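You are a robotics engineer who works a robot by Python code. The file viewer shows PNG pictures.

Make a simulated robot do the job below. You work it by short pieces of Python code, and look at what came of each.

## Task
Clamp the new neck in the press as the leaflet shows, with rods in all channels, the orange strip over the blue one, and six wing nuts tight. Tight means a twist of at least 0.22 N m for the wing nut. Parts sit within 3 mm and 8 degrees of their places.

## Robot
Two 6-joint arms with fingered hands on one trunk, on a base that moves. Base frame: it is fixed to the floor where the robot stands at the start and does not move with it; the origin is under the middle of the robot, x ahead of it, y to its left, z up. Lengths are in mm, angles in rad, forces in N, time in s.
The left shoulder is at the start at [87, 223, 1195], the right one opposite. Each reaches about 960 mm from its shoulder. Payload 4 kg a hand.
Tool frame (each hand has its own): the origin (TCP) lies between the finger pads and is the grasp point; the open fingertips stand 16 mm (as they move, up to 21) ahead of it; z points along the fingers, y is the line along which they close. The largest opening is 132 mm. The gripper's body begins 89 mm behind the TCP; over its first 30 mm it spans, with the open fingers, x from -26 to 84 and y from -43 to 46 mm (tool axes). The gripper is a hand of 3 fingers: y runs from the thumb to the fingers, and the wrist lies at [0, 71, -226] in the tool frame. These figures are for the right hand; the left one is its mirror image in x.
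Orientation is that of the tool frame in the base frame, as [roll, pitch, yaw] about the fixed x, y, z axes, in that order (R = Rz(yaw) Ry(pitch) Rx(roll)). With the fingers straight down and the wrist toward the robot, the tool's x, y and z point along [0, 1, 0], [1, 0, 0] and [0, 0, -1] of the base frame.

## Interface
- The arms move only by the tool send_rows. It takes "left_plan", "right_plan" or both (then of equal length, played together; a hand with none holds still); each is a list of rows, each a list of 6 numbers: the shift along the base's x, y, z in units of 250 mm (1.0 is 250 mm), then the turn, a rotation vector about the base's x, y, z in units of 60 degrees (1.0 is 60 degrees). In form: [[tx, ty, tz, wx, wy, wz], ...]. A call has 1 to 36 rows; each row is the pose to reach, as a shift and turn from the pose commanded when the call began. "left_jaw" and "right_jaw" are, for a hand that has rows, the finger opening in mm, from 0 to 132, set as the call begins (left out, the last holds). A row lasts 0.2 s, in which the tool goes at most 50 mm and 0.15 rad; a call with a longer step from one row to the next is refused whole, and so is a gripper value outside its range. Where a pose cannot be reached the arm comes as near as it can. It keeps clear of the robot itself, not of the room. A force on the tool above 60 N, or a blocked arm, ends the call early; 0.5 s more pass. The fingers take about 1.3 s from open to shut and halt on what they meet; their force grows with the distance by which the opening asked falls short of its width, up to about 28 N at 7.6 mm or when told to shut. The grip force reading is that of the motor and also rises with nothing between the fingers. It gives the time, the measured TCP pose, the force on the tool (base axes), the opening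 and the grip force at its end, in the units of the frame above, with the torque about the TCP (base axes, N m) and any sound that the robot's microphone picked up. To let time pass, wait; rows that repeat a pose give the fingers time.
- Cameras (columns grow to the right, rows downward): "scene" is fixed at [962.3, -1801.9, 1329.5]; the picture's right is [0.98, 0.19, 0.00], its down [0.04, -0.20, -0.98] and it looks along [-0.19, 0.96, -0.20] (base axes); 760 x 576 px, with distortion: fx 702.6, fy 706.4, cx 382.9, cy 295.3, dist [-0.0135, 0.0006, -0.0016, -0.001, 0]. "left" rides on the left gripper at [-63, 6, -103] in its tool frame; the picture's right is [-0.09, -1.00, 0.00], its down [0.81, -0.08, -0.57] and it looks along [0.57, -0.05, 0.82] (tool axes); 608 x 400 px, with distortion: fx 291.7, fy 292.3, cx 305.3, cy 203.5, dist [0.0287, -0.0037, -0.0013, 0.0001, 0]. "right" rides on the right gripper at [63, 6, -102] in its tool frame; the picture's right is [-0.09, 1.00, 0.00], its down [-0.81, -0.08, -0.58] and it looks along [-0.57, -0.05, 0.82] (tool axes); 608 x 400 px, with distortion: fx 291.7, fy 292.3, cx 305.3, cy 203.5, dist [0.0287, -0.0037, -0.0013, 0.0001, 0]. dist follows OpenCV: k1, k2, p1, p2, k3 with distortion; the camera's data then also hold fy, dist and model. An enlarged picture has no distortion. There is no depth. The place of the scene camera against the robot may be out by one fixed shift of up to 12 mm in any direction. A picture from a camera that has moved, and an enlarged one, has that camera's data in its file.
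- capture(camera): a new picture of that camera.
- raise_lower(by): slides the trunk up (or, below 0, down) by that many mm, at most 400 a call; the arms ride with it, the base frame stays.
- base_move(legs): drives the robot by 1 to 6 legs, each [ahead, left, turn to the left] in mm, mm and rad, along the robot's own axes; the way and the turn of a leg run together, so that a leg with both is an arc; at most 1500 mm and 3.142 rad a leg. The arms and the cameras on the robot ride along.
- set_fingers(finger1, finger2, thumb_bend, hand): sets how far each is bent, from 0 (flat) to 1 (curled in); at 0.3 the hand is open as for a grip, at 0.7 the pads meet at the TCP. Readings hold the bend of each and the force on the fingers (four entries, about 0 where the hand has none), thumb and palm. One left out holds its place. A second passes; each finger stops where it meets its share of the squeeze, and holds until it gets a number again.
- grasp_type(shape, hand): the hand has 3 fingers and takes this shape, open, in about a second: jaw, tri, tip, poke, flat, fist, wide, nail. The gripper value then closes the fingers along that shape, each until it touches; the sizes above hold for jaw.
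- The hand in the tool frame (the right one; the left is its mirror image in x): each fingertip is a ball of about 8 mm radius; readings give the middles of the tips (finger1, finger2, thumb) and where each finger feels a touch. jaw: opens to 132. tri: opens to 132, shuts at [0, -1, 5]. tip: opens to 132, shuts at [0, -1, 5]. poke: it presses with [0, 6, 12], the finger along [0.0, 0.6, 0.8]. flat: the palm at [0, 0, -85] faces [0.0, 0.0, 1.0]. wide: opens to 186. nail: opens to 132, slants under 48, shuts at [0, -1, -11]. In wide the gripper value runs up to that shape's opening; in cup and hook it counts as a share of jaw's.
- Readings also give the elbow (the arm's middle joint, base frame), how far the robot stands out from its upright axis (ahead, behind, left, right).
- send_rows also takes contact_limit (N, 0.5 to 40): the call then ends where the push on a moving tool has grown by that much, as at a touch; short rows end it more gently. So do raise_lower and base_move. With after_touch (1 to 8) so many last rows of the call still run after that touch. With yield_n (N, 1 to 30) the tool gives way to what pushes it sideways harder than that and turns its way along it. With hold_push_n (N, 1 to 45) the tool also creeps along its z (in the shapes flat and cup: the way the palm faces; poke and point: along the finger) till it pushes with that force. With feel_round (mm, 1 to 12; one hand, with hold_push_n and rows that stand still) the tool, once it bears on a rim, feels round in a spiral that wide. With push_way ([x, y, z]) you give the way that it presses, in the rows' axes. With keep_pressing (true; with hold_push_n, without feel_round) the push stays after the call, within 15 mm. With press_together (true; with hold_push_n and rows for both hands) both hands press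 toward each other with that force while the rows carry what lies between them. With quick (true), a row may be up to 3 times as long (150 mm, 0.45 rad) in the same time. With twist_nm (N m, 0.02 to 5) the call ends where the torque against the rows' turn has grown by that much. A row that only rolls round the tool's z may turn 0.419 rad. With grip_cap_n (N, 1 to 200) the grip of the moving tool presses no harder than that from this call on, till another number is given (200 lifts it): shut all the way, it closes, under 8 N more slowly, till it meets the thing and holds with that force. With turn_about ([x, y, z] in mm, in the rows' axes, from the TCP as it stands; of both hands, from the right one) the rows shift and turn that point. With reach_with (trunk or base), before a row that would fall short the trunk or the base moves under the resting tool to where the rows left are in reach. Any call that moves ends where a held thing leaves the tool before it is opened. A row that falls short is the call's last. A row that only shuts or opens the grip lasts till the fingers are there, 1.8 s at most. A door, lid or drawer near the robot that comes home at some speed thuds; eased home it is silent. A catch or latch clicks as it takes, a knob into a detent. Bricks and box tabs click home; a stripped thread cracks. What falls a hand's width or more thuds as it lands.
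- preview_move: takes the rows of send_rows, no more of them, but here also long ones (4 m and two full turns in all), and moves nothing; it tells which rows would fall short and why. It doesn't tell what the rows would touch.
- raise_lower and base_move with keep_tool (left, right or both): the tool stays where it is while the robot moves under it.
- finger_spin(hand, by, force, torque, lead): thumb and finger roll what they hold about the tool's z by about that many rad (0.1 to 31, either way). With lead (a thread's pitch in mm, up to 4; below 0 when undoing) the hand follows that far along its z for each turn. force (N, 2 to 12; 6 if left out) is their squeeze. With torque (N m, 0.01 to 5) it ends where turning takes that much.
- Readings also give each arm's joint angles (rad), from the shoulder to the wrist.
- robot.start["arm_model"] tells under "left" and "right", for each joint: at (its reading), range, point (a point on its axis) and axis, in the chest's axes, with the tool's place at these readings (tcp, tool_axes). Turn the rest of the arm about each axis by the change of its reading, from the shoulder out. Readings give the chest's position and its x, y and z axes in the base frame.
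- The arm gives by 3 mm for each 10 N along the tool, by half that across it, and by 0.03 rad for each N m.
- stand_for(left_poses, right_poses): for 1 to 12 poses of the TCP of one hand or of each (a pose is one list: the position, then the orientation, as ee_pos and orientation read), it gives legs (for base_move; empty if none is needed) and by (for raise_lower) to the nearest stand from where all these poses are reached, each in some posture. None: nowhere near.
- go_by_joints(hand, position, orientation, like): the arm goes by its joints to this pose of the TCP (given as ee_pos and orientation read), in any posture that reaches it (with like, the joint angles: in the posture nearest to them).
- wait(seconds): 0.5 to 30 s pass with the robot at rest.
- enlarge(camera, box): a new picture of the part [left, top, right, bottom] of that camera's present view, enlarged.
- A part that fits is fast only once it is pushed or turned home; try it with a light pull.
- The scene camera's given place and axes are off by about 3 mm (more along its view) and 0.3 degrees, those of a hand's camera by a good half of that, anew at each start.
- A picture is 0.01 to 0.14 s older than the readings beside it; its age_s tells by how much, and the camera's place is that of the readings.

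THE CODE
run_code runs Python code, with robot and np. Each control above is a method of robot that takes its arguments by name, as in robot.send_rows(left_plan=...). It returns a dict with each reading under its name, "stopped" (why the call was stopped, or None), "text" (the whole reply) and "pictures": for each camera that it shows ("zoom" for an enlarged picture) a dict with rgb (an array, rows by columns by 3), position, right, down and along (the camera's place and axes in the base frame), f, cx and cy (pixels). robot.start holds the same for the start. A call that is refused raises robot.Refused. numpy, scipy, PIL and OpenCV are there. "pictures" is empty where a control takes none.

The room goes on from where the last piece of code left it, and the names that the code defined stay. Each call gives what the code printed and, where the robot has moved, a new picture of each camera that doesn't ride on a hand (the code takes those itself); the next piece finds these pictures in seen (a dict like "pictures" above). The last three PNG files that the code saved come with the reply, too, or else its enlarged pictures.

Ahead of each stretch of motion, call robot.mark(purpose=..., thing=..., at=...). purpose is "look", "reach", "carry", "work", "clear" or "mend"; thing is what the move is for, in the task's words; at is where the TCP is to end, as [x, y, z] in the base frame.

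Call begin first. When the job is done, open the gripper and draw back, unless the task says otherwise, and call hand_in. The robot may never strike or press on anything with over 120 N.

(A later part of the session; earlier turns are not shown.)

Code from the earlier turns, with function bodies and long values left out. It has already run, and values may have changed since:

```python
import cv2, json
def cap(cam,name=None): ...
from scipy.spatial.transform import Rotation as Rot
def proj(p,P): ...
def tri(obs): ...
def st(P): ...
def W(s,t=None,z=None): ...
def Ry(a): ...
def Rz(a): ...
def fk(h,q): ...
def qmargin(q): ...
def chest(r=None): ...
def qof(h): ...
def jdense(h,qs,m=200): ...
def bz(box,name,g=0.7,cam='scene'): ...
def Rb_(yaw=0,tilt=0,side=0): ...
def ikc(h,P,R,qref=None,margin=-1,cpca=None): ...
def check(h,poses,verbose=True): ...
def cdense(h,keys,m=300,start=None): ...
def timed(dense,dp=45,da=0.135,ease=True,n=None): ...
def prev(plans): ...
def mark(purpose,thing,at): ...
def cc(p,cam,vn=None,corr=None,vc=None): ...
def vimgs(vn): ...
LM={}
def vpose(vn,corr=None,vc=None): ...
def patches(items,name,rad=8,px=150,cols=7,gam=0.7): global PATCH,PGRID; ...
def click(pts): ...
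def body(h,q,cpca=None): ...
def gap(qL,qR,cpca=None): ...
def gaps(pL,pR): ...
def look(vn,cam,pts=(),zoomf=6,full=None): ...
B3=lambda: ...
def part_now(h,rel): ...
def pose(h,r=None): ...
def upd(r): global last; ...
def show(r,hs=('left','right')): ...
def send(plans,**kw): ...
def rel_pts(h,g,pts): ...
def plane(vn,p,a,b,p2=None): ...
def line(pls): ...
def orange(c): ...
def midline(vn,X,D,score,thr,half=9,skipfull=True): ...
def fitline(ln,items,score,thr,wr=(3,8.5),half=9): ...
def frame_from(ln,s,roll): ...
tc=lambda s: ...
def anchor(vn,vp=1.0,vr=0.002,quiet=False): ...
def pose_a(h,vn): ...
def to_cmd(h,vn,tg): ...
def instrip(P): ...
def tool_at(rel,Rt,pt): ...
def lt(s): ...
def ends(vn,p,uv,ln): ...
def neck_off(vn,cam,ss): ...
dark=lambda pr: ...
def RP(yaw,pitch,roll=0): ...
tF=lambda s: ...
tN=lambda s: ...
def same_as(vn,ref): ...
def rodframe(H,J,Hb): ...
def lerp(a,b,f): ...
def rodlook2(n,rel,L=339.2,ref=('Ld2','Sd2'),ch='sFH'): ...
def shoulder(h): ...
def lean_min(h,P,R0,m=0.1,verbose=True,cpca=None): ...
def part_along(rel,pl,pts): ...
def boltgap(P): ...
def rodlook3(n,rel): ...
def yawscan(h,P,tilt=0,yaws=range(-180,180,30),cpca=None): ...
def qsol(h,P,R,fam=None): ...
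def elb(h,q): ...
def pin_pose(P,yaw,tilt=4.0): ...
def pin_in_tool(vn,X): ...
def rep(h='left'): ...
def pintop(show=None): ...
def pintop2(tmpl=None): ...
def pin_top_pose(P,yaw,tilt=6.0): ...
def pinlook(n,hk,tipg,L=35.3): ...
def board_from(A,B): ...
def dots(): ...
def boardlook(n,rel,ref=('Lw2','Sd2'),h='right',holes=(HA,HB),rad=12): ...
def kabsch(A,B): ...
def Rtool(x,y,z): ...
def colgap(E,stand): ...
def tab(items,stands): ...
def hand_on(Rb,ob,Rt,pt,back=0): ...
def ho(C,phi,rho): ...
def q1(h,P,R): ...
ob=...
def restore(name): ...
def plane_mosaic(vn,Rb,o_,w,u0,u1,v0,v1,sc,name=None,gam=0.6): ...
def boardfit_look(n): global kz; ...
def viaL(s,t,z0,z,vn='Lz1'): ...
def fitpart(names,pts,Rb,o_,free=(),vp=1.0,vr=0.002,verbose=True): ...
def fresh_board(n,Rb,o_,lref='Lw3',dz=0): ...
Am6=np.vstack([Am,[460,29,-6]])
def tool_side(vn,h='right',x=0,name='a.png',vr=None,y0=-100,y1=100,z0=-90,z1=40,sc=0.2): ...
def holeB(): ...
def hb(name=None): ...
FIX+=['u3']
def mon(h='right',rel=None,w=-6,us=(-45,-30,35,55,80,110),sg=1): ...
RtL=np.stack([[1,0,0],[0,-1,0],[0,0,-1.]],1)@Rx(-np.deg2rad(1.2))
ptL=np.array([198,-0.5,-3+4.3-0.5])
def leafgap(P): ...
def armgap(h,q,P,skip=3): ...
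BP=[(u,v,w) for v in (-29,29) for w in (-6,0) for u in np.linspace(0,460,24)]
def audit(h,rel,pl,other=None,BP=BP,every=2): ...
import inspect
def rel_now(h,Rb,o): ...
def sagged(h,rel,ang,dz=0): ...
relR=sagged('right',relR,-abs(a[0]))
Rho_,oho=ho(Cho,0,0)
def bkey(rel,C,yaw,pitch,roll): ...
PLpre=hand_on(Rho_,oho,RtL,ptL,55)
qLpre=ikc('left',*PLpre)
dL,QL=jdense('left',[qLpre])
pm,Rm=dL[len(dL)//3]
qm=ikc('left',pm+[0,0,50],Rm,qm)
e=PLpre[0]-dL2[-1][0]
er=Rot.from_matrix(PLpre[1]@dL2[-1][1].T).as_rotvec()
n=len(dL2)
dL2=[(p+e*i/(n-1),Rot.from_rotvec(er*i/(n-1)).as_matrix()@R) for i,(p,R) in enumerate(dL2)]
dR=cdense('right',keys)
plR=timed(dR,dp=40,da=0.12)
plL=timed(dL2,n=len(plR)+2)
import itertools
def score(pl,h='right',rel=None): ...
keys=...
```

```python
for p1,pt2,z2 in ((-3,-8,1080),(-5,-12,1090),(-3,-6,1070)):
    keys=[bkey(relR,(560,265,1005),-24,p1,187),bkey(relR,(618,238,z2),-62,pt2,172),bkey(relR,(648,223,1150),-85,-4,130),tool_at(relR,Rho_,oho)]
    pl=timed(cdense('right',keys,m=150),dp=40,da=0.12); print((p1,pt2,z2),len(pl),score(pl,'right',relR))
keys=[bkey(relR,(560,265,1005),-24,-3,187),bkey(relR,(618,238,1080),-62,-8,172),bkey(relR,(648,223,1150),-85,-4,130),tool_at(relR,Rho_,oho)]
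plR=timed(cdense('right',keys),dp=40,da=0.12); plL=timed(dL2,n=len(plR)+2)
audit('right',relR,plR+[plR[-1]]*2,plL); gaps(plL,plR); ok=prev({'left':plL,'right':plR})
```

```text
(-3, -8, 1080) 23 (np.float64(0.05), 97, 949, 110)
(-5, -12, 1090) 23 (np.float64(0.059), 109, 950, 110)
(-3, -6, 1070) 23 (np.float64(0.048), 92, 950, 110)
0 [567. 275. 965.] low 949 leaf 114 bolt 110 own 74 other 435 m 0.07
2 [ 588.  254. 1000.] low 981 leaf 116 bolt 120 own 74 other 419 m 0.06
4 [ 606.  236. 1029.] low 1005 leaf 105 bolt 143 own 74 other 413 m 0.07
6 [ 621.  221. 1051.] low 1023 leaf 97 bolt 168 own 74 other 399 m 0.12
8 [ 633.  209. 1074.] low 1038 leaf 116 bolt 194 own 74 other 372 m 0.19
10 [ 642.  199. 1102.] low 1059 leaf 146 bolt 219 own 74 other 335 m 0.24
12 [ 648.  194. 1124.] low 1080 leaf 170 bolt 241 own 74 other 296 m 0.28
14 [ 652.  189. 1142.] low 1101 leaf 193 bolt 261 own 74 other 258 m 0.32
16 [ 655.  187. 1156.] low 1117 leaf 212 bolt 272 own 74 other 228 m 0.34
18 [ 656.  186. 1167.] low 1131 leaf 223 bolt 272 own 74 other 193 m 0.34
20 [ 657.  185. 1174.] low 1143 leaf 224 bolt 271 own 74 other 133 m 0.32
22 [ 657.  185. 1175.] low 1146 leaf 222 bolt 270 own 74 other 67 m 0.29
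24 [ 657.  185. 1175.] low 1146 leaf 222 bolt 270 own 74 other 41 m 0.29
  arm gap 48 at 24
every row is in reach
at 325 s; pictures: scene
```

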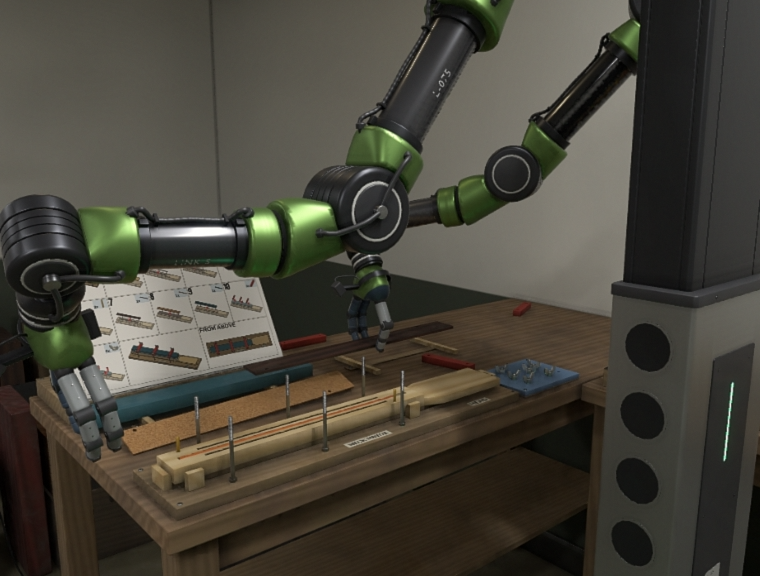

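```python
mark('mend','fretboard',tool_at(relR,Rho_,oho)[0])
r=upd(robot.grasp_type(shape='jaw',hand='left'))
r=send({'left':plL,'right':plR},left_jaw=80)
cap('right','b.png'); cap('left','c.png'); rep('right'); m=mon('right',relR)
```

```text
t 332.2 stopped: None base [ 635.5 -228.1] -0.2 chest z 1580.8
  left [595.25, 252.89, 1177.16] yaw/tilt/side [89.23, -89.0, 0.92] F [0.4, -0.2, 0.1] T [-0.0, -0.03, -0.01] w 81.2 gf 0.1 q [0.13, 0.08, 0.0, 1.31, 2.23, -1.78, 1.5]
  right [658.01, 187.54, 1174.39] yaw/tilt/side [-87.16, -88.12, -5.6] F [-0.1, 0.0, -0.7] T [-0.03, 0.01, -0.01] w 52.4 gf 24.5 q [0.08, -0.13, 0.0, 1.53, 2.23, -1.7, 1.46]
  >> ["left joints allow a turn about the tool's z of: [0.349, -1.396]", "right joints allow a turn about the tool's z of: [1.396, -0.524]"]
   miss left [1.04, 0.89, 1.51] mrad [0.3, -3.6, 2.6]
   miss right [1.24, 2.81, -0.78] mrad [-0.5, -4.2, -0.6]
332.2 [0.54, 0.54, 0.54] [[11.7, 35.0, 4.6], [-11.9, 34.8, 5.1], [-0.5, -34.1, 2.9]] [[11.8, 29.7, 5.0], [-11.2, 30.0, 4.6], [0.0, -27.9, 3.5]] [12.5, 13.1, 0.1, 0.1, 24.3, 0.0] [-0.1, -0.1, -0.7]
   (station, farther by, centre): [(-45, -1.15, -0.4), (-30, -0.98, -0.3), (35, 1.27, -0.03), (55, 1.0, 0.3), (80, 1.92, 0.4), (110, 2.67, 0.6)]
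at 332 s; pictures: scene, b.png, c.png
```

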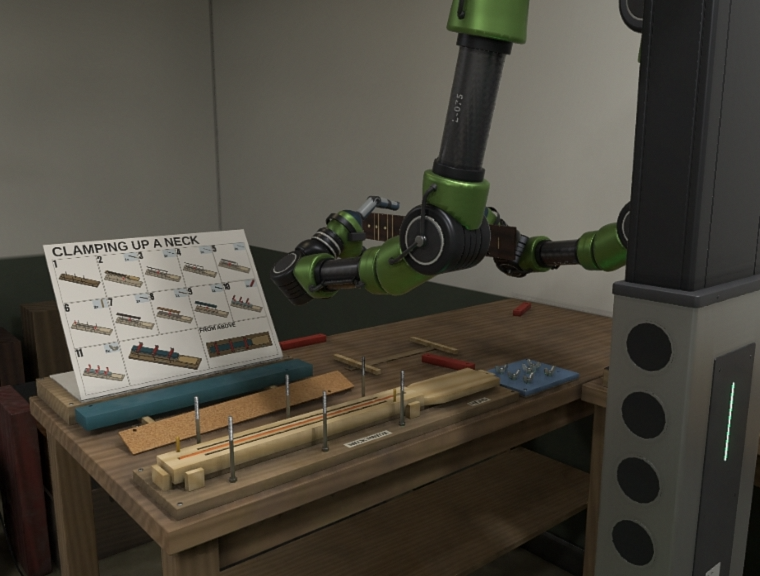

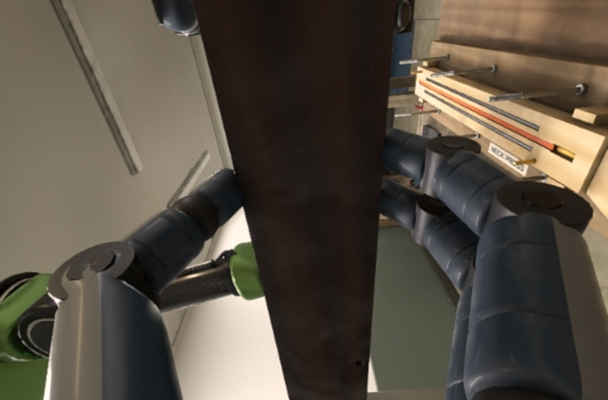

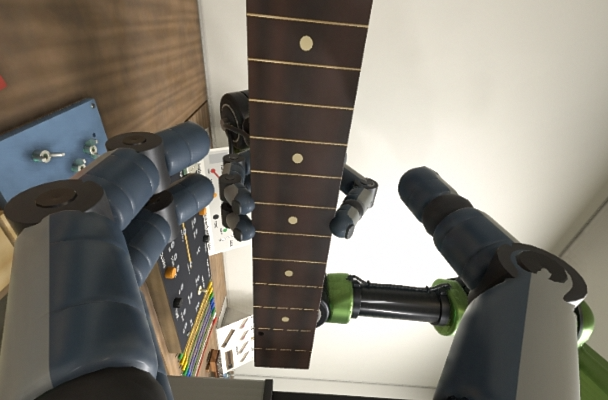

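```python
a=np.polyfit([x[0] for x in m],[x[1] for x in m],1); print(a.tolist())
relR=sagged('right',relR,a[0]); m=mon('right',relR)
Rb,o=part_now('right',relR); print(np.round(Rb,3).tolist(),o.round(1))
relL0=(pose('left'),Rb,o); print('L tcp in board',(Rb.T@(st(pose('left')[0])-o)).round(2))
mL=mon('left',relL0,w=0,us=(-55,-35,-10,15,35,110,150,200,240))
look('Lho1','left',[W(Rb@[u,v,0]+o) for u in range(130,461,30) for v in (-25,0,25)])
plane_mosaic('Lho1',Rb,o,0,120,480,-45,45,0.3,'a.png');
```

```text
[0.02497433608569516, -0.06495648292791799]
   (station, farther by, centre): [(-45, -4.32, -1.7), (-30, -0.18, -0.32), (35, 0.27, -0.0), (55, -0.44, 0.35), (80, -0.18, 0.47), (110, -0.18, 0.68)]
[[-0.026, -0.004, -1.0], [-1.0, -0.0, 0.026], [-0.0, 1.0, -0.004]] [ 658.   452.8 1174.3]
L tcp in board [201.4   3.2  57.6]
   (station, farther by, centre): [(-55, 2.13, -1.65), (-35, 2.13, -1.5), (-10, 2.41, -1.3), (15, -0.42, -0.65), (35, 3.14, -0.83), (110, 3.28, -0.7), (150, 2.13, -0.2), (200, 2.13, 0.1), (240, 2.27, 0.38)]
at 332 s; pictures: a.png
```

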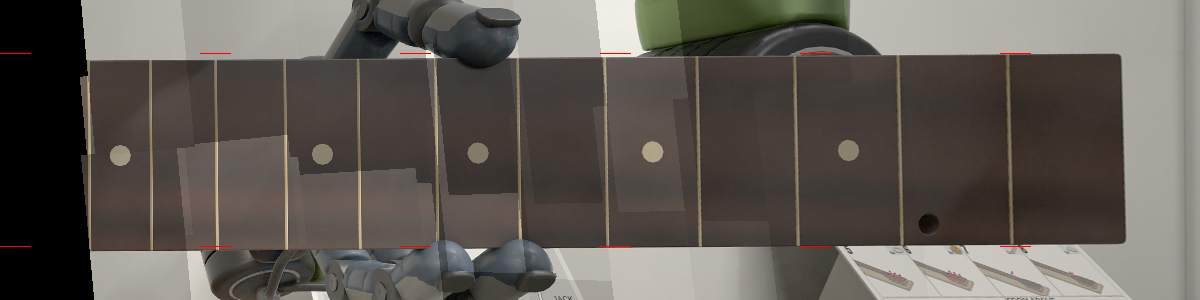

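```python
print(np.array(Am6).round(2).tolist())
def blobs(vn,Rb,o,w,pts,rad=6,sc=0.05,dark=False):
    out=[]
    for u,v in pts:
        im=plane_mosaic(vn,Rb,o,w,u-rad,u+rad,v-rad,v+rad,sc).astype(float).mean(2)
        if dark: im=-im
        lo,hi=np.percentile(im,20),np.percentile(im,95); mk=(im>(lo+hi)/2).astype(np.uint8)
        n,lab,stt,cen=cv2.connectedComponentsWithStats(mk); c=im.shape[0]/2
        k=min(range(1,n),key=lambda i:np.linalg.norm(cen[i]-c)-np.sqrt(stt[i,4]))
        out.append((u-rad+cen[k][0]*sc,v+rad-cen[k][1]*sc,2*np.sqrt(stt[k,4]/np.pi)*sc))
    return np.array(out)
d=blobs('Lho1',Rb,o,0,[(156,-1.5),(217,-1.3),(263.5,-1),(316,-.6),(374.5,0)]); print(d.round(2).tolist())
print(blobs('Lho1',Rb,o,0,[(398.5,-22)],dark=True).round(2))
```

```text
[[25.2, 23.0, -6.0], [400.0, -23.0, -6.0], [0.0, 29.0, -6.0], [0.0, -29.0, -6.0], [460.0, -29.0, -6.0], [460.0, 29.0, -6.0]]
[[155.92, -1.53, 6.21], [216.59, -1.12, 6.25], [263.28, -0.77, 6.25], [315.66, -0.42, 6.26], [374.42, 0.0, 6.26]]
[[398.4 -21.9   6. ]]
at 332 s; pictures: none, as the robot has not moved
```

```python
RbL=Rb@Rz(0.007); oL=o+Rb@[2,-2.65,-2.2]
tg=hand_on(RbL,oL,RtL,ptL); print(st(tg[0]).round(1))
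pl=timed(cdense('left',[tg]),dp=16,da=0.1); check('left',pl); print('gap',gaps(pl,[])); ok=prev({'left':pl})
if ok:
    mark('mend','fretboard',tg[0]); r=send({'left':pl},left_jaw=72)
    relL0=(pose('left'),RbL,oL); print('L tcp in board',(RbL.T@(st(pose('left')[0])-oL)).round(2))
    mL=mon('left',relL0,w=0,us=(-55,-40,-25,25,40,110,150,200)); cap('left','c.png'); cap('right','b.png')
```

```text
[ 654.3  252.8 1172.5]
  left: 6 rows, min margin 0.24 at 0, max dq 0.03, elbow z>= 1211, end q [-0.02, 0.1, 0.0, 1.27, 2.24, -1.7, 1.42]
  arm gap 12 at 5
gap 11.922555325918367
every row is in reach
t 333.9 stopped: None base [ 635.5 -228. ] -0.2 chest z 1580.8
  left [655.2, 252.83, 1172.54] yaw/tilt/side [97.74, -88.98, -9.2] F [-0.9, 0.2, -0.2] T [0.01, 0.01, 0.04] w 71.6 gf 0.0 q [-0.02, 0.1, 0.0, 1.27, 2.24, -1.69, 1.41]
  >> ["left joints allow a turn about the tool's z of: [0.524, -1.396]"]
   miss left [0.89, 0.03, 0.08] mrad [3.9, 0.7, 0.1]
L tcp in board [197.9  -0.4  -0.1]
   (station, farther by, centre): [(-55, 0.8, -0.3), (-40, 0.8, -0.3), (-25, 0.62, -0.35), (25, -0.62, -0.6), (40, 0.62, -0.25), (110, 1.17, -0.4), (150, 0.53, -0.23), (200, 0.36, -0.22)]
at 334 s; pictures: scene, c.png, b.png
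```

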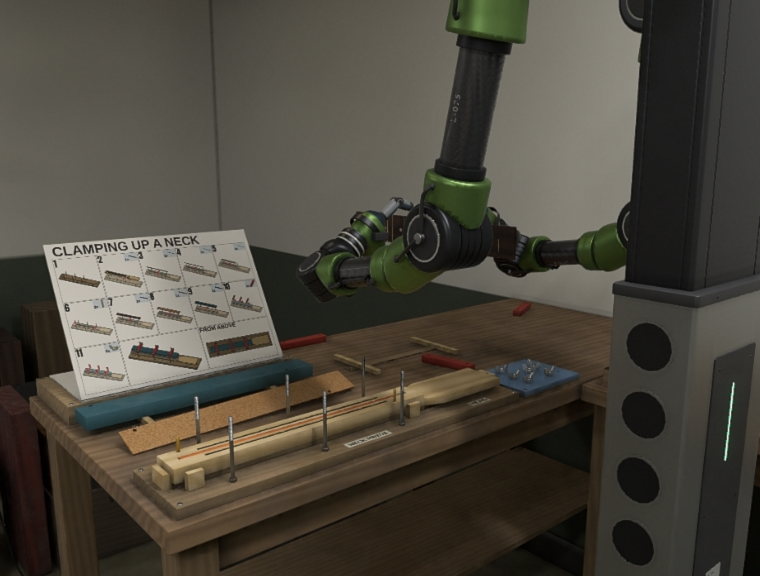

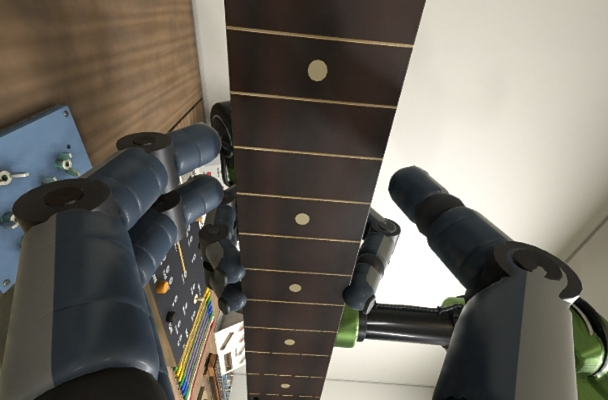

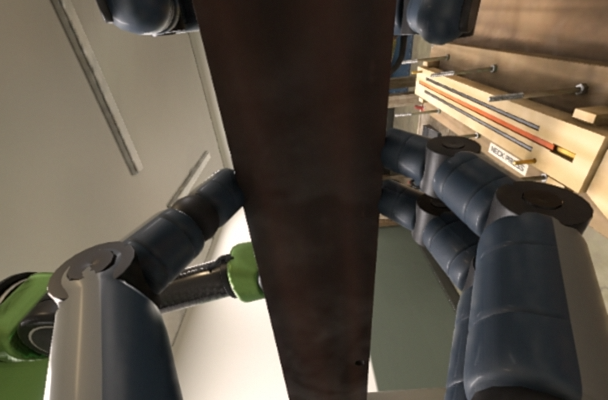

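```python
r=send({'left':[pose('left')]},left_jaw=0,grip_cap_n=25); show(r,('right',)); rep('left'); rep('right')
relL0=(relL0[0],RbL,oL+RbL@[0,-0.3,-0.7])
mL=mon('left',relL0,w=0,us=(-55,-40,-25,40,110,150,200)); cap('left','c.png');
```

```text
t 335.4 stopped: None base [ 635.5 -228.1] -0.2 chest z 1580.8
  left [655.4, 252.71, 1172.7] yaw/tilt/side [98.6, -88.93, -10.06] F [0.7, -0.4, -0.1] T [-0.02, 0.02, -0.03] w 52.4 gf 25.1 q [-0.02, 0.1, 0.0, 1.28, 2.24, -1.69, 1.42]
  >> ["left joints allow a turn about the tool's z of: [0.524, -1.396]"]
   miss left [0.2, -0.12, 0.16] mrad [-0.4, 0.7, -0.1]
t 335.4 stopped: None base [ 635.5 -228.1] -0.2 chest z 1580.8
  right [658.1, 187.38, 1174.46] yaw/tilt/side [-87.55, -88.1, -5.2] F [-0.6, 0.0, -1.0] T [-0.05, 0.01, 0.02] w 52.4 gf 25.0 q [0.08, -0.13, 0.0, 1.53, 2.22, -1.7, 1.46]
  >> ["left joints allow a turn about the tool's z of: [0.524, -1.396]"]
335.4 [0.54, 0.54, 0.54] [[-12.0, 34.7, 4.3], [12.2, 34.6, 5.0], [-0.2, -34.1, 2.5]] [[-11.9, 29.3, 3.1], [10.8, 29.7, 4.4], [0.2, -29.1, 3.0]] [12.6, 12.2, 0.0, 0.1, 25.5, 0.0] [0.7, 0.3, -0.1]
335.4 [0.54, 0.54, 0.54] [[11.7, 35.0, 4.6], [-11.9, 34.8, 5.1], [-0.5, -34.1, 2.9]] [[11.3, 29.2, 5.6], [-10.3, 29.2, 5.3], [-0.2, -27.4, 4.1]] [12.7, 13.2, 0.0, 0.0, 24.0, 0.1] [-0.4, -0.5, -1.0]
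   (station, farther by, centre): [(-55, -2.61, -0.28), (-40, -2.36, -0.3), (-25, -2.27, -0.33), (40, -1.24, -0.28), (110, 0.45, -0.45), (150, 0.36, -0.33), (200, 1.08, -0.33)]
at 335 s; pictures: scene, c.png
```

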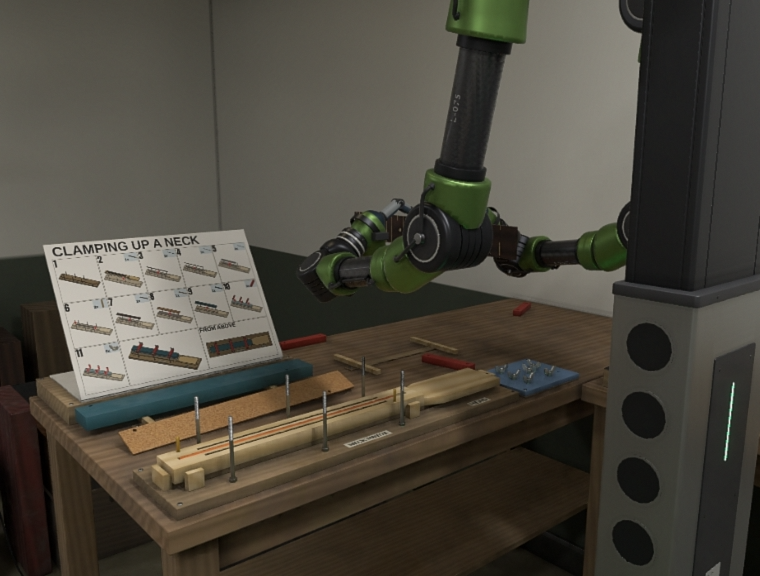

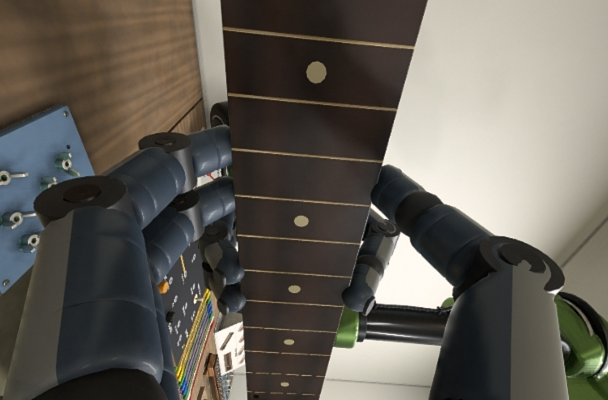

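```python
relL=(relL0[0],relL0[1],relL0[2]); relL=sagged('left',relL,0,0)
def refit(h,rel,m):
    m=np.array(m); k=np.ones(len(m),bool)
    for it in range(2):
        a=np.polyfit(m[k,0],m[k,1],1); res=m[:,1]-np.polyval(a,m[:,0]); k=abs(res)<max(0.6,2.0*np.median(abs(res)))
    c=np.polyfit(m[k,0],m[k,2],1)
    Rb,o=part_now(h,rel); p,R=pose(h); u0=(Rb.T@(st(p)-o))[0]; sg=np.sign((B3().T@R[:,2])@Rb[:,2])  # +1: tool z along +w
    D=Rz(c[0])@Ry(-sg*a[0]); piv=np.array([u0,0,0.]); sh=np.array([0,c[1],sg*a[1]])
    print('   pitch',round(np.rad2deg(a[0]),2),'depth',round(a[1],2),'yaw',round(np.rad2deg(c[0]),2),'side',round(c[1],2))
    return (pose(h),Rb@D,o+Rb@(piv+sh)-Rb@D@piv)
relL=refit('left',relL,mL); mL=mon('left',relL,w=0,us=(-55,-40,-25,40,110,150,200))
cp,ca=chest()
for P,y,tl in (((610,130,1040),-90,-45),((620,140,1060),-90,-45),((620,140,1060),-90,-30),((620,140,1060),-110,-40),((620,120,1060),-70,-40)):
    q=ikc('right',W(*P),Rb_(y,tl)); qL=ikc('left',*tool_at(relL,np.eye(3),[48.5,100.1,950])); print(P,y,tl,q.round(2),round(qmargin(q),2),round(gap(qL,q)))
```

```text
pitch 0.87 depth -1.76 yaw -0.01 side -0.31
   (station, farther by, centre): [(-55, 0.0, -0.08), (-40, 0.09, -0.05), (-25, -0.09, -0.1), (40, -0.09, -0.0), (110, 0.52, -0.12), (150, -0.09, 0.05), (200, -0.17, 0.07)]
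(610, 130, 1040) -90 -45 [-0.1 -0.3  0.   1.8  1.5 -1.4  1.5] 0.58 225
(620, 140, 1060) -90 -45 [-0.1 -0.2  0.   1.8  1.5 -1.5  1.6] 0.53 222
(620, 140, 1060) -90 -30 [-0.2 -0.2  0.   1.9  1.2 -1.4  1.8] 0.59 228
(620, 140, 1060) -110 -40 [-0.2 -0.4  0.   2.   1.4 -1.   1.7] 0.57 246
(620, 120, 1060) -70 -40 [-0.1 -0.1  0.   1.8  1.4 -1.8  1.6] 0.23 222
at 335 s; pictures: 1966_zoom.png, 1967_zoom.png, 1968_zoom.png
```

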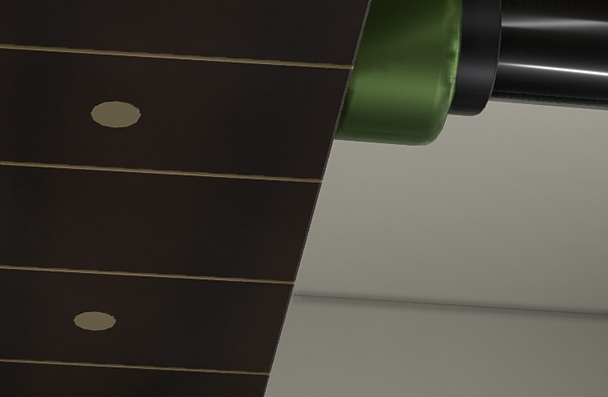

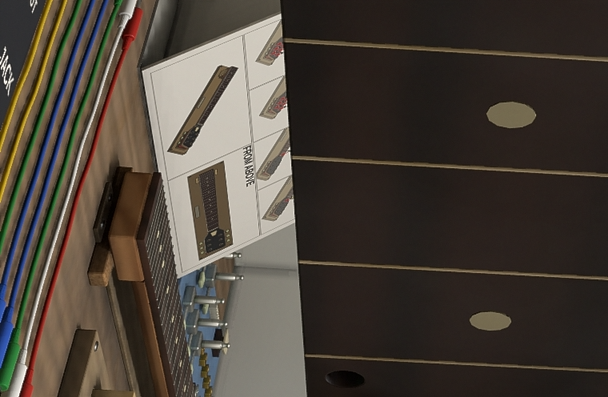

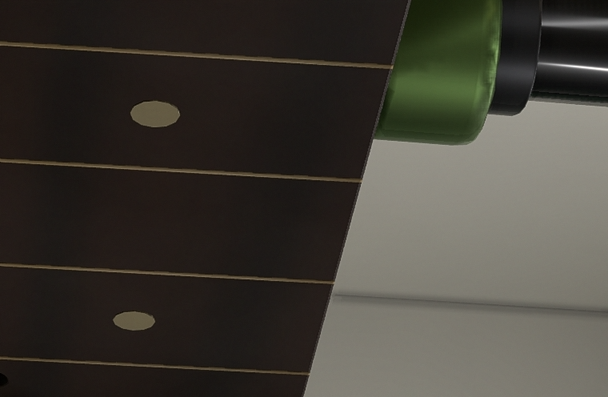

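```python
p,R=pose('right'); pl=[(p,R),(p,R),(p-8*R[:,2],R),(p-24*R[:,2],R),(p-38*R[:,2],R)]
if prev({'right':pl}):
    mark('mend','fretboard',pl[-1][0]); r=send({'right':pl},right_jaw=85); show(r,('left',)); rep('left')
    mL=mon('left',relL,w=0,us=(-55,-40,-25,40,110,150,200)); cap('left','c.png');
```

```text
every row is in reach
t 338.0 stopped: None base [ 635.5 -228.1] -0.2 chest z 1580.8
  right [697.98, 184.42, 1177.09] yaw/tilt/side [-85.19, -88.2, -7.6] F [-0.5, -1.0, 0.9] T [0.01, -0.0, 0.04] w 84.1 gf 0.0 q [0.2, -0.12, 0.0, 1.53, 2.22, -1.79, 1.54]
  >> ["right joints allow a turn about the tool's z of: [1.396, -0.349]"]
   miss right [1.95, -1.14, 1.37] mrad [1.2, 1.9, -0.7]
t 338.0 stopped: None base [ 635.5 -228.1] -0.2 chest z 1580.8
  left [655.67, 252.52, 1172.5] yaw/tilt/side [93.42, -88.95, -4.88] F [0.7, 0.1, -0.1] T [0.01, 0.03, 0.02] w 52.4 gf 25.0 q [-0.03, 0.1, 0.0, 1.28, 2.24, -1.69, 1.41]
  >> ["right joints allow a turn about the tool's z of: [1.396, -0.349]"]
338.0 [0.54, 0.54, 0.54] [[-12.0, 34.7, 4.3], [11.9, 34.3, 5.1], [-0.2, -34.1, 2.5]] [[-11.5, 30.5, 3.9], [12.8, 30.1, 4.5], [-0.3, -28.5, 2.9]] [13.0, 12.5, 0.1, 0.1, 24.4, 0.0] [0.3, 0.6, -0.1]
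   (station, farther by, centre): [(-55, -0.61, 0.1), (-40, -0.35, 0.02), (-25, -4.57, -1.35), (40, 0.35, -0.38), (110, 0.88, -0.67), (150, 1.32, -0.9), (200, 1.77, -1.17)]
at 338 s; pictures: scene, c.png
```

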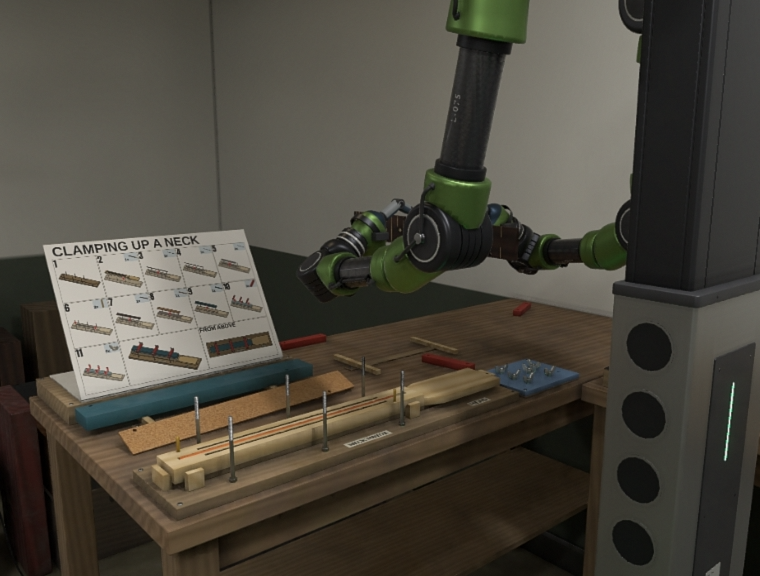

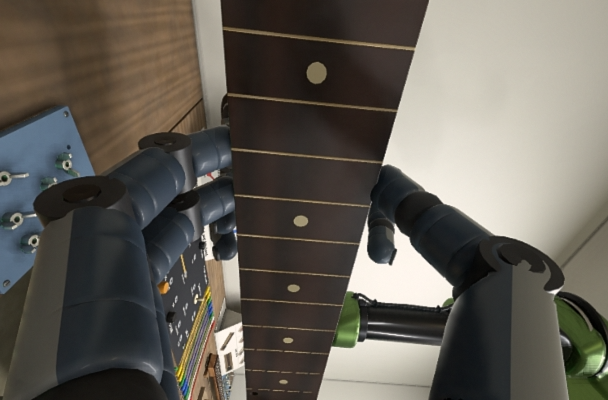

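```python
relL=refit('left',relL,mL)
keys=[bkey(relL,(570,195,1145),-82,0,62),bkey(relL,(425,140,1085),-45,0,17),bkey(relL,(295,103,1030),-5,0.5,0),bkey(relL,(278.5,100.1,1003),0,1.5,0),bkey(relL,(278.5,100.1,983),0,1.5,0)]
plL=timed(cdense('left',keys),dp=38,da=0.115); check('left',plL)
WR=(W(615,135,1050),Rb_(-90,-42))
dW=cdense('right',[(W(690,170,1130),Rb_(-90,-68)),WR]); k=9
plW=[pose('right')]*k+timed(dW,n=len(plL)-k); check('right',plW)
audit('left',relL,plL,plW); g=gaps(plL,plW); ok=prev({'left':plL,'right':plW})
for i,(p,R) in enumerate(plL):
    if i%3==0: 
        q=ikc('left',p,R); bd=body('left',q); S_=st(bd[:,:3]); E_=st(ca@fk('left',q)[2]+cp); print(i,'leaf',round(min(leafgap(S_[k:k+1])-bd[k,3] for k in range(len(bd)))),'bolt',round(min(boltgap(S_[k:k+1])-bd[k,3] for k in range(len(bd)))),'col',round(colgap(E_,(635.5,-228))))
```

```text
pitch 0.52 depth -0.05 yaw -0.28 side -0.17
  left: 23 rows, min margin 0.31 at 15, max dq 0.11, elbow z>= 1205, end q [0.8, -0.34, 0.0, 2.01, 0.53, -1.23, 2.3]
  right: 23 rows, min margin 0.20 at 11, max dq 0.08, elbow z>= 1205, end q [-0.14, -0.26, 0.0, 1.83, 1.43, -1.43, 1.59]
0 [ 644.  250. 1169.] low 1139 leaf 212 bolt 260 own 72 other 29 m 0.32
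2 [ 605.  239. 1158.] low 1124 leaf 175 bolt 221 own 72 other 55 m 0.34
4 [ 563.  226. 1146.] low 1117 leaf 146 bolt 186 own 72 other 88 m 0.34
6 [ 524.  212. 1133.] low 1097 leaf 143 bolt 156 own 72 other 119 m 0.35
8 [ 489.  199. 1120.] low 1084 leaf 160 bolt 132 own 72 other 142 m 0.38
10 [ 455.  185. 1107.] low 1076 leaf 174 bolt 115 own 72 other 157 m 0.42
12 [ 418.  169. 1093.] low 1074 leaf 195 bolt 108 own 72 other 166 m 0.35
14 [ 375.  151. 1078.] low 1062 leaf 223 bolt 91 own 72 other 167 m 0.31
16 [ 334.  135. 1066.] low 1053 leaf 256 bolt 81 own 72 other 140 m 0.31
18 [ 295.  119. 1051.] low 1044 leaf 292 bolt 71 own 72 other 110 m 0.35
20 [ 253.  103. 1020.] low 1012 leaf 325 bolt 41 own 72 other 101 m 0.45
22 [246. 100. 984.] low 974 leaf 313 bolt 22 own 72 other 99 m 0.56
  arm gap 41 at 0
every row is in reach
0 leaf 224 bolt 117 col 161
3 leaf 250 bolt 169 col 126
6 leaf 278 bolt 151 col 90
9 leaf 305 bolt 126 col 56
12 leaf 317 bolt 99 col 26
15 leaf 327 bolt 100 col 6
18 leaf 334 bolt 62 col 9
21 leaf 321 bolt 38 col 18
at 338 s; pictures: scene
```

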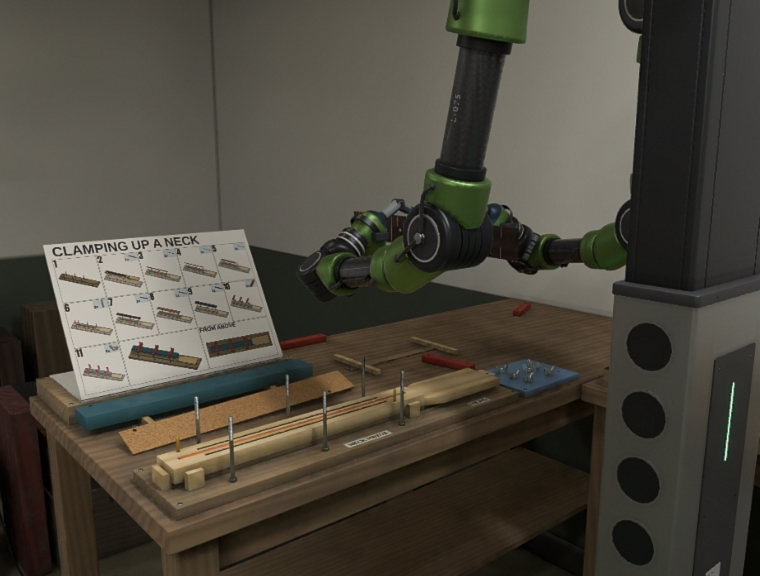

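```python
mark('carry','fretboard',plL[-1][0])
r=send({'left':plL,'right':plW}); rep('left')
mL=mon('left',relL,w=0,us=(-55,-40,-25,40,80,110,150,200)); cap('left','c.png'); cap('right','b.png');
```

```text
t 343.2 stopped: None base [ 635.5 -228. ] -0.2 chest z 1581.0
  left [245.61, 101.05, 984.45] yaw/tilt/side [-179.79, 1.2, -3.13] F [-0.2, -0.5, -0.4] T [-0.04, -0.03, -0.01] w 2.8 gf 8.0 q [0.8, -0.34, 0.0, 2.01, 0.53, -1.23, 2.3]
  right [612.45, 135.32, 1048.98] yaw/tilt/side [-90.02, -42.09, 0.09] F [0.2, 0.5, -0.8] T [-0.03, 0.03, 0.02] w 84.1 gf 0.1 q [-0.15, -0.25, 0.0, 1.82, 1.43, -1.42, 1.59]
  >> ["left joints allow a turn about the tool's z of: [1.222, -0.524]", "right joints allow a turn about the tool's z of: [1.047, -1.047]"]
   miss left [-0.84, 0.58, 0.49] mrad [0.8, -4.3, 3.5]
   miss right [-2.55, 0.32, -1.02] mrad [-1.2, 1.6, 0.7]
343.2 [0.72, 0.72, 0.78] [[-12.1, 2.5, 2.3], [12.5, 3.9, 3.5], [0.3, -1.6, -1.2]] None [0.1, 0.0, 0.0, 0.0, 0.1, 0.0] [0.3, -0.5, -0.4]
   (station, farther by, centre): [(-55, -2.44, -2.2), (-40, 0.78, -1.5), (-25, 8.13, 0.05), (40, 10.08, -0.03), (80, 5.95, -1.05), (110, -8.46, 0.1), (150, -1.62, 0.2), (200, 7.32, -1.0)]
at 343 s; pictures: scene, c.png, b.png
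```

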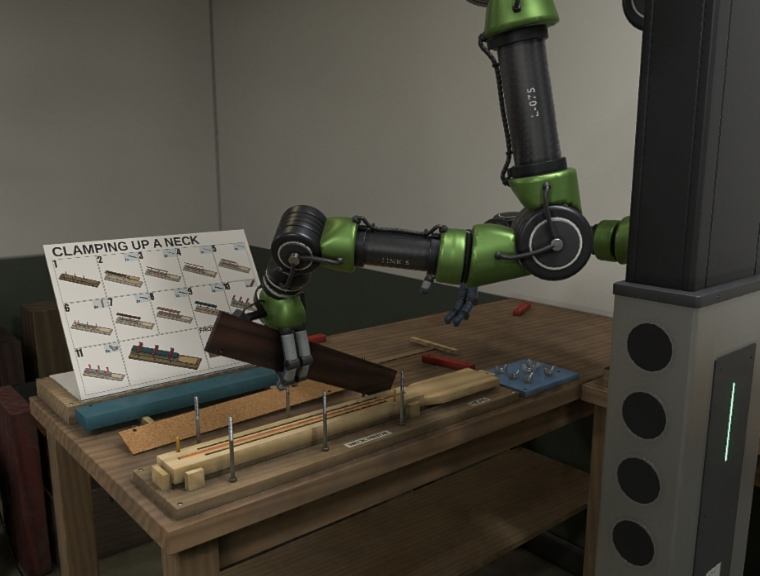

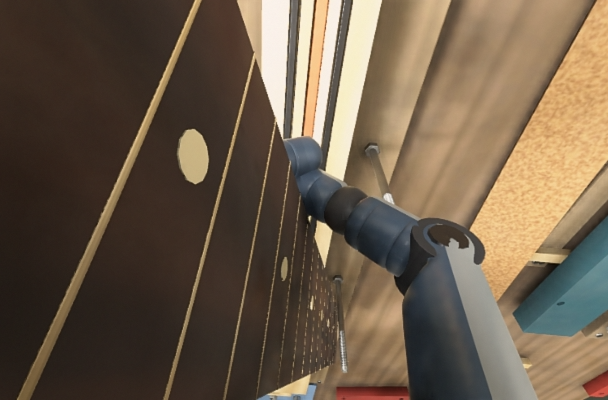

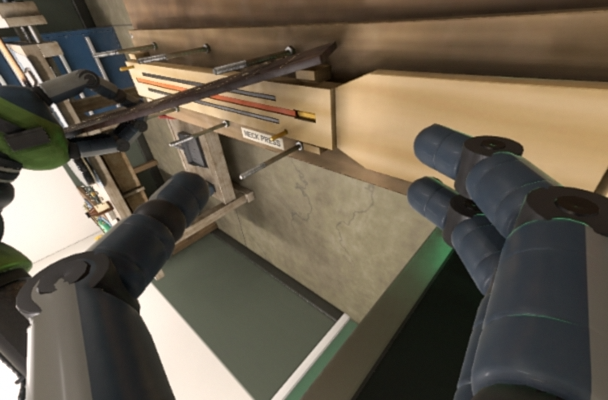

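```python
print(r['text'])
bz((190,280,430,462),'a.png'); bz((40,20,360,230),'b.png',cam='right'); bz((250,20,370,99),'c.png',cam='right');
```

```text
clock: 343.2
left_ee_pos: [617.2, -811.6, 984.1]
left_orientation: [3.118, -0.055, 0.904]
left_force: [0.3, -0.5, -0.4]
left_torque: [0.0, -0.05, -0.01]
left_width: 2.8
left_finger_force: 8.0
left_shape: jaw
left_bend: [0.72, 0.72, 0.78]
left_finger forces: [0.1, 0.0, 0.0, 0.0, 0.1, 0.0]
left_fingertips: [[-12.1, 2.5, 2.3], [12.5, 3.9, 3.5], [0.3, -1.6, -1.2]]
left_joint angles: [0.799, -0.337, 0.0, 2.007, 0.527, -1.232, 2.304]
left_elbow: [1002.7, -822.4, 1215.7]
right_ee_pos: [817.6, -503.3, 1048.7]
right_orientation: [-2.407, 0.0, 2.469]
right_force: [-0.3, 0.5, -0.8]
right_torque: [-0.04, -0.01, 0.02]
right_width: 84.1
right_finger_force: 0.1
right_shape: jaw
right_bend: [0.44, 0.44, 0.45]
right_finger forces: [0.0, 0.1, 0.0, 0.0, 0.0, 0.1]
right_fingertips: [[12.6, 49.6, 5.0], [-11.6, 49.6, 5.1], [-0.4, -52.4, 4.3]]
right_joint angles: [-0.152, -0.253, 0.0, 1.82, 1.431, -1.424, 1.588]
right_elbow: [1242.1, -513.2, 1209.7]
left joints allow a turn about the tool's z of: [1.222, -0.524]
right joints allow a turn about the tool's z of: [1.047, -1.047]
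trunk travel left (down, up): [-834.0, 6.0]
robot x, y, heading: [1116.2, -710.4, 2.467]
stands out: [451.0, 290.0, 489.0, 302.0]
chest position: [1113.8, -707.2, 1581.0]
chest axes: [[-0.7805, 0.6252, -0.001], [-0.6252, -0.7805, -0.0002], [-0.0009, 0.0004, 1.0]]
at 343 s; pictures: a.png, b.png, c.png
```

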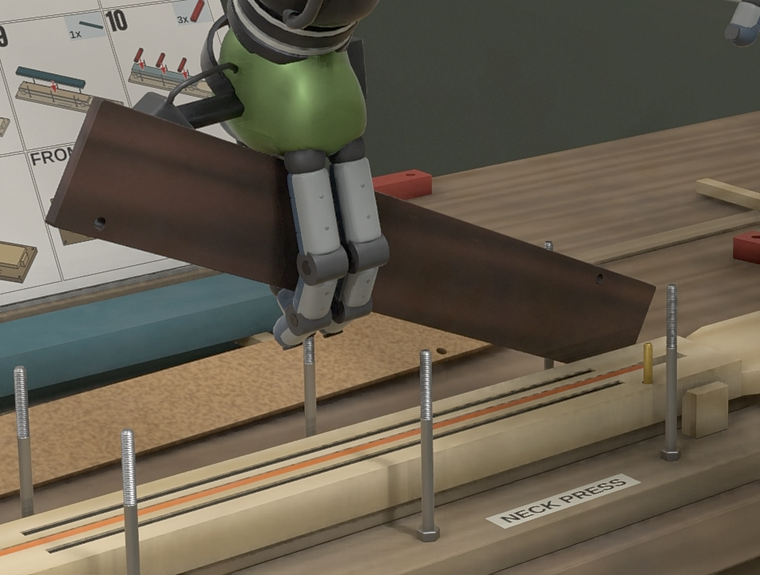

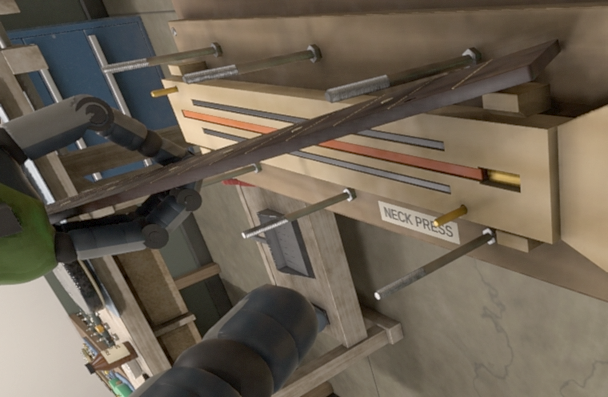

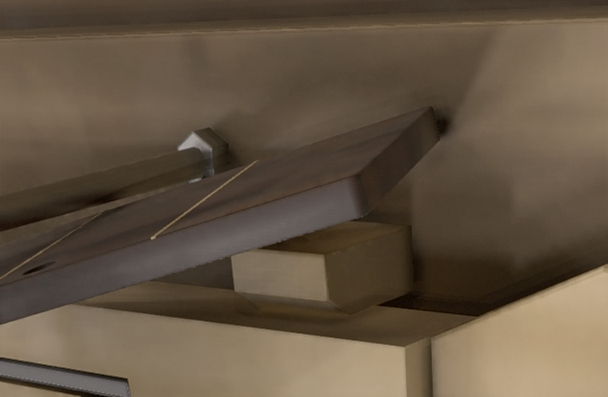

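```python
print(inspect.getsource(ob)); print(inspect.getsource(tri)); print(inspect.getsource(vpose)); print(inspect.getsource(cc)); print({k:st(LM[k]).round(1).tolist() for k in FIX})
DOTS=[(155.92,),(216.59,),(263.28,),(315.66,),(374.42,)]
cu=201.4-63; DU=[(cu+(d[0]-cu)*162.2/160)-2 for d in DOTS]; print(DU)
lm=['B1N','B2N','B3N','B1F','B2F','B3F','pinA','pinB','sHN','sHF','sTN','sTF']
look('Rc1','right',[LM[k] for k in lm]); look('Sc1','scene',[LM[k] for k in lm]); look('Lc1','left',[LM[k] for k in lm]); same_as('Sc1','Sd2')
patches([(k,'Rc1') for k in lm]+[(k,'Sc1') for k in ('B1N','B3N','pinA','pinB')]+[(k,'Lc1') for k in ('B2F','B3F')],'a.png',rad=9,px=200,cols=6)
```

```text
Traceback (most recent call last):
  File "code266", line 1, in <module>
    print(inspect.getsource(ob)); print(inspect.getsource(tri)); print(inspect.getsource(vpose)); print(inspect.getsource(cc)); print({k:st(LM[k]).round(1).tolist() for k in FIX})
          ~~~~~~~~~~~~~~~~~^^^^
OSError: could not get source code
at 343 s; pictures: none, as the robot has not moved
```

```python
print(ob)
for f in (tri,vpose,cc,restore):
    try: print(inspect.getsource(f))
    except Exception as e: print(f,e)
print({k:st(LM[k]).round(1).tolist() for k in FIX})
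DOTS=[(155.92,),(216.59,),(263.28,),(315.66,),(374.42,)]
cu=201.4-63; DU=[(cu+(d[0]-cu)*162.2/160)-2 for d in DOTS]; print(DU)
lm=['B1N','B2N','B3N','B1F','B2F','B3F','pinA','pinB','sHN','sHF','sTN','sTF']
look('Rc1','right',[LM[k] for k in lm]); look('Sc1','scene',[LM[k] for k in lm]); look('Lc1','left',[LM[k] for k in lm]); same_as('Sc1','Sd2')
patches([(k,'Rc1') for k in lm]+[(k,'Sc1') for k in ('B1N','B3N','pinA','pinB')]+[(k,'Lc1') for k in ('B2F','B3F')],'a.png',rad=9,px=200,cols=6)
```

```text
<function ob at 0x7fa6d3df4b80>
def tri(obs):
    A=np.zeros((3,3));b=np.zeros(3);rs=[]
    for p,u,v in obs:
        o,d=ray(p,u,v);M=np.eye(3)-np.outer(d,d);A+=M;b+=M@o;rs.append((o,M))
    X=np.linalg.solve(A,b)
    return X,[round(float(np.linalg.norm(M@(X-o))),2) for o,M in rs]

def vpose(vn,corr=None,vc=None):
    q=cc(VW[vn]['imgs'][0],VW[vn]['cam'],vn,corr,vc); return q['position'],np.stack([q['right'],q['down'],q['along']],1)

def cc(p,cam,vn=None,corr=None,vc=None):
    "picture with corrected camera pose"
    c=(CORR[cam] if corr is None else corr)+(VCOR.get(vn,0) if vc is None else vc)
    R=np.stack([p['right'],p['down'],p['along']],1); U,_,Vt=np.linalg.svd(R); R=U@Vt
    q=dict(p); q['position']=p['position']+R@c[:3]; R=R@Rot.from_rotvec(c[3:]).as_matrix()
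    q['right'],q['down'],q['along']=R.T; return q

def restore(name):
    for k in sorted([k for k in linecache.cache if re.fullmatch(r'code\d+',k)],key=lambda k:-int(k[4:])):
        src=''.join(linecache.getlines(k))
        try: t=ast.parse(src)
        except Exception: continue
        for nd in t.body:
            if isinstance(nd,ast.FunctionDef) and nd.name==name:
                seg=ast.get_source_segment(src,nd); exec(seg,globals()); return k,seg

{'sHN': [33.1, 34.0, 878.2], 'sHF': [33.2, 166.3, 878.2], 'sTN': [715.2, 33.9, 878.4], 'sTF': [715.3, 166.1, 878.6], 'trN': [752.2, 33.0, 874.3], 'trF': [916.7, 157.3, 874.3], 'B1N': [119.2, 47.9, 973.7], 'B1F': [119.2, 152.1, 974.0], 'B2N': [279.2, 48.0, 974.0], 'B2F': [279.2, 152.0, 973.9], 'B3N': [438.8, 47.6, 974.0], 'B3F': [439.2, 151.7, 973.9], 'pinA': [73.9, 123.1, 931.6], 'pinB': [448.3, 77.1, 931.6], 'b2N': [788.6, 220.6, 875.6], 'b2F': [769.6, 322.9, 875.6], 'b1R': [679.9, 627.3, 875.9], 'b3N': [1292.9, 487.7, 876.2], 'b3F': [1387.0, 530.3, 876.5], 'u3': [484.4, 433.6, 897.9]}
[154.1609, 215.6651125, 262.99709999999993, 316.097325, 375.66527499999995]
at 343 s; pictures: a.png
```

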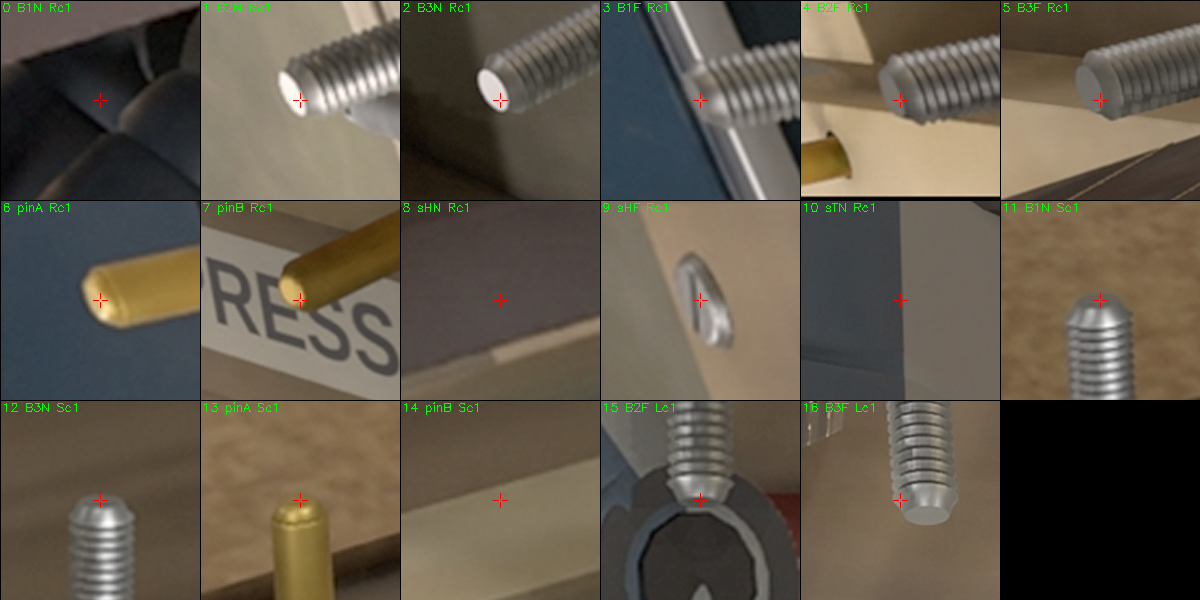

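```python
click([(291,93),(490,89),(689,86),(890,88),(1089,87),(91,293),(290,288)])
anchor('Rc1',vp=2,vr=0.004)
p=vimgs('Sc1')[0]; print(proj(p,LM['pinB']),proj(p,LM['B3N']))
bz((360,355,440,416),'b.png')
for q in vimgs('Sc1'): print(round(q['f']),np.round(proj(q,LM['pinB'])))
```

```text
Rc1 7 pts [0.93, 1.16, 0.66] [0.9, -0.5, 0.0] res [-0.6, -1.3, 0.0, 0.2, 0.3, 1.4, -0.4, 0.1, 0.2, -0.0, -0.1, -0.8, 0.4, 0.3]
[394.7 388.9] [402.2 370.2]
703 [395. 389.]
4162 [1550.   11.]
4176 [476. 331.]
4176 [803. 278.]
4165 [1562.  241.]
4141 [1651. -389.]
4144 [1883. -190.]
4162 [-320.  271.]
4172 [-24. 372.]
at 343 s; pictures: b.png
```

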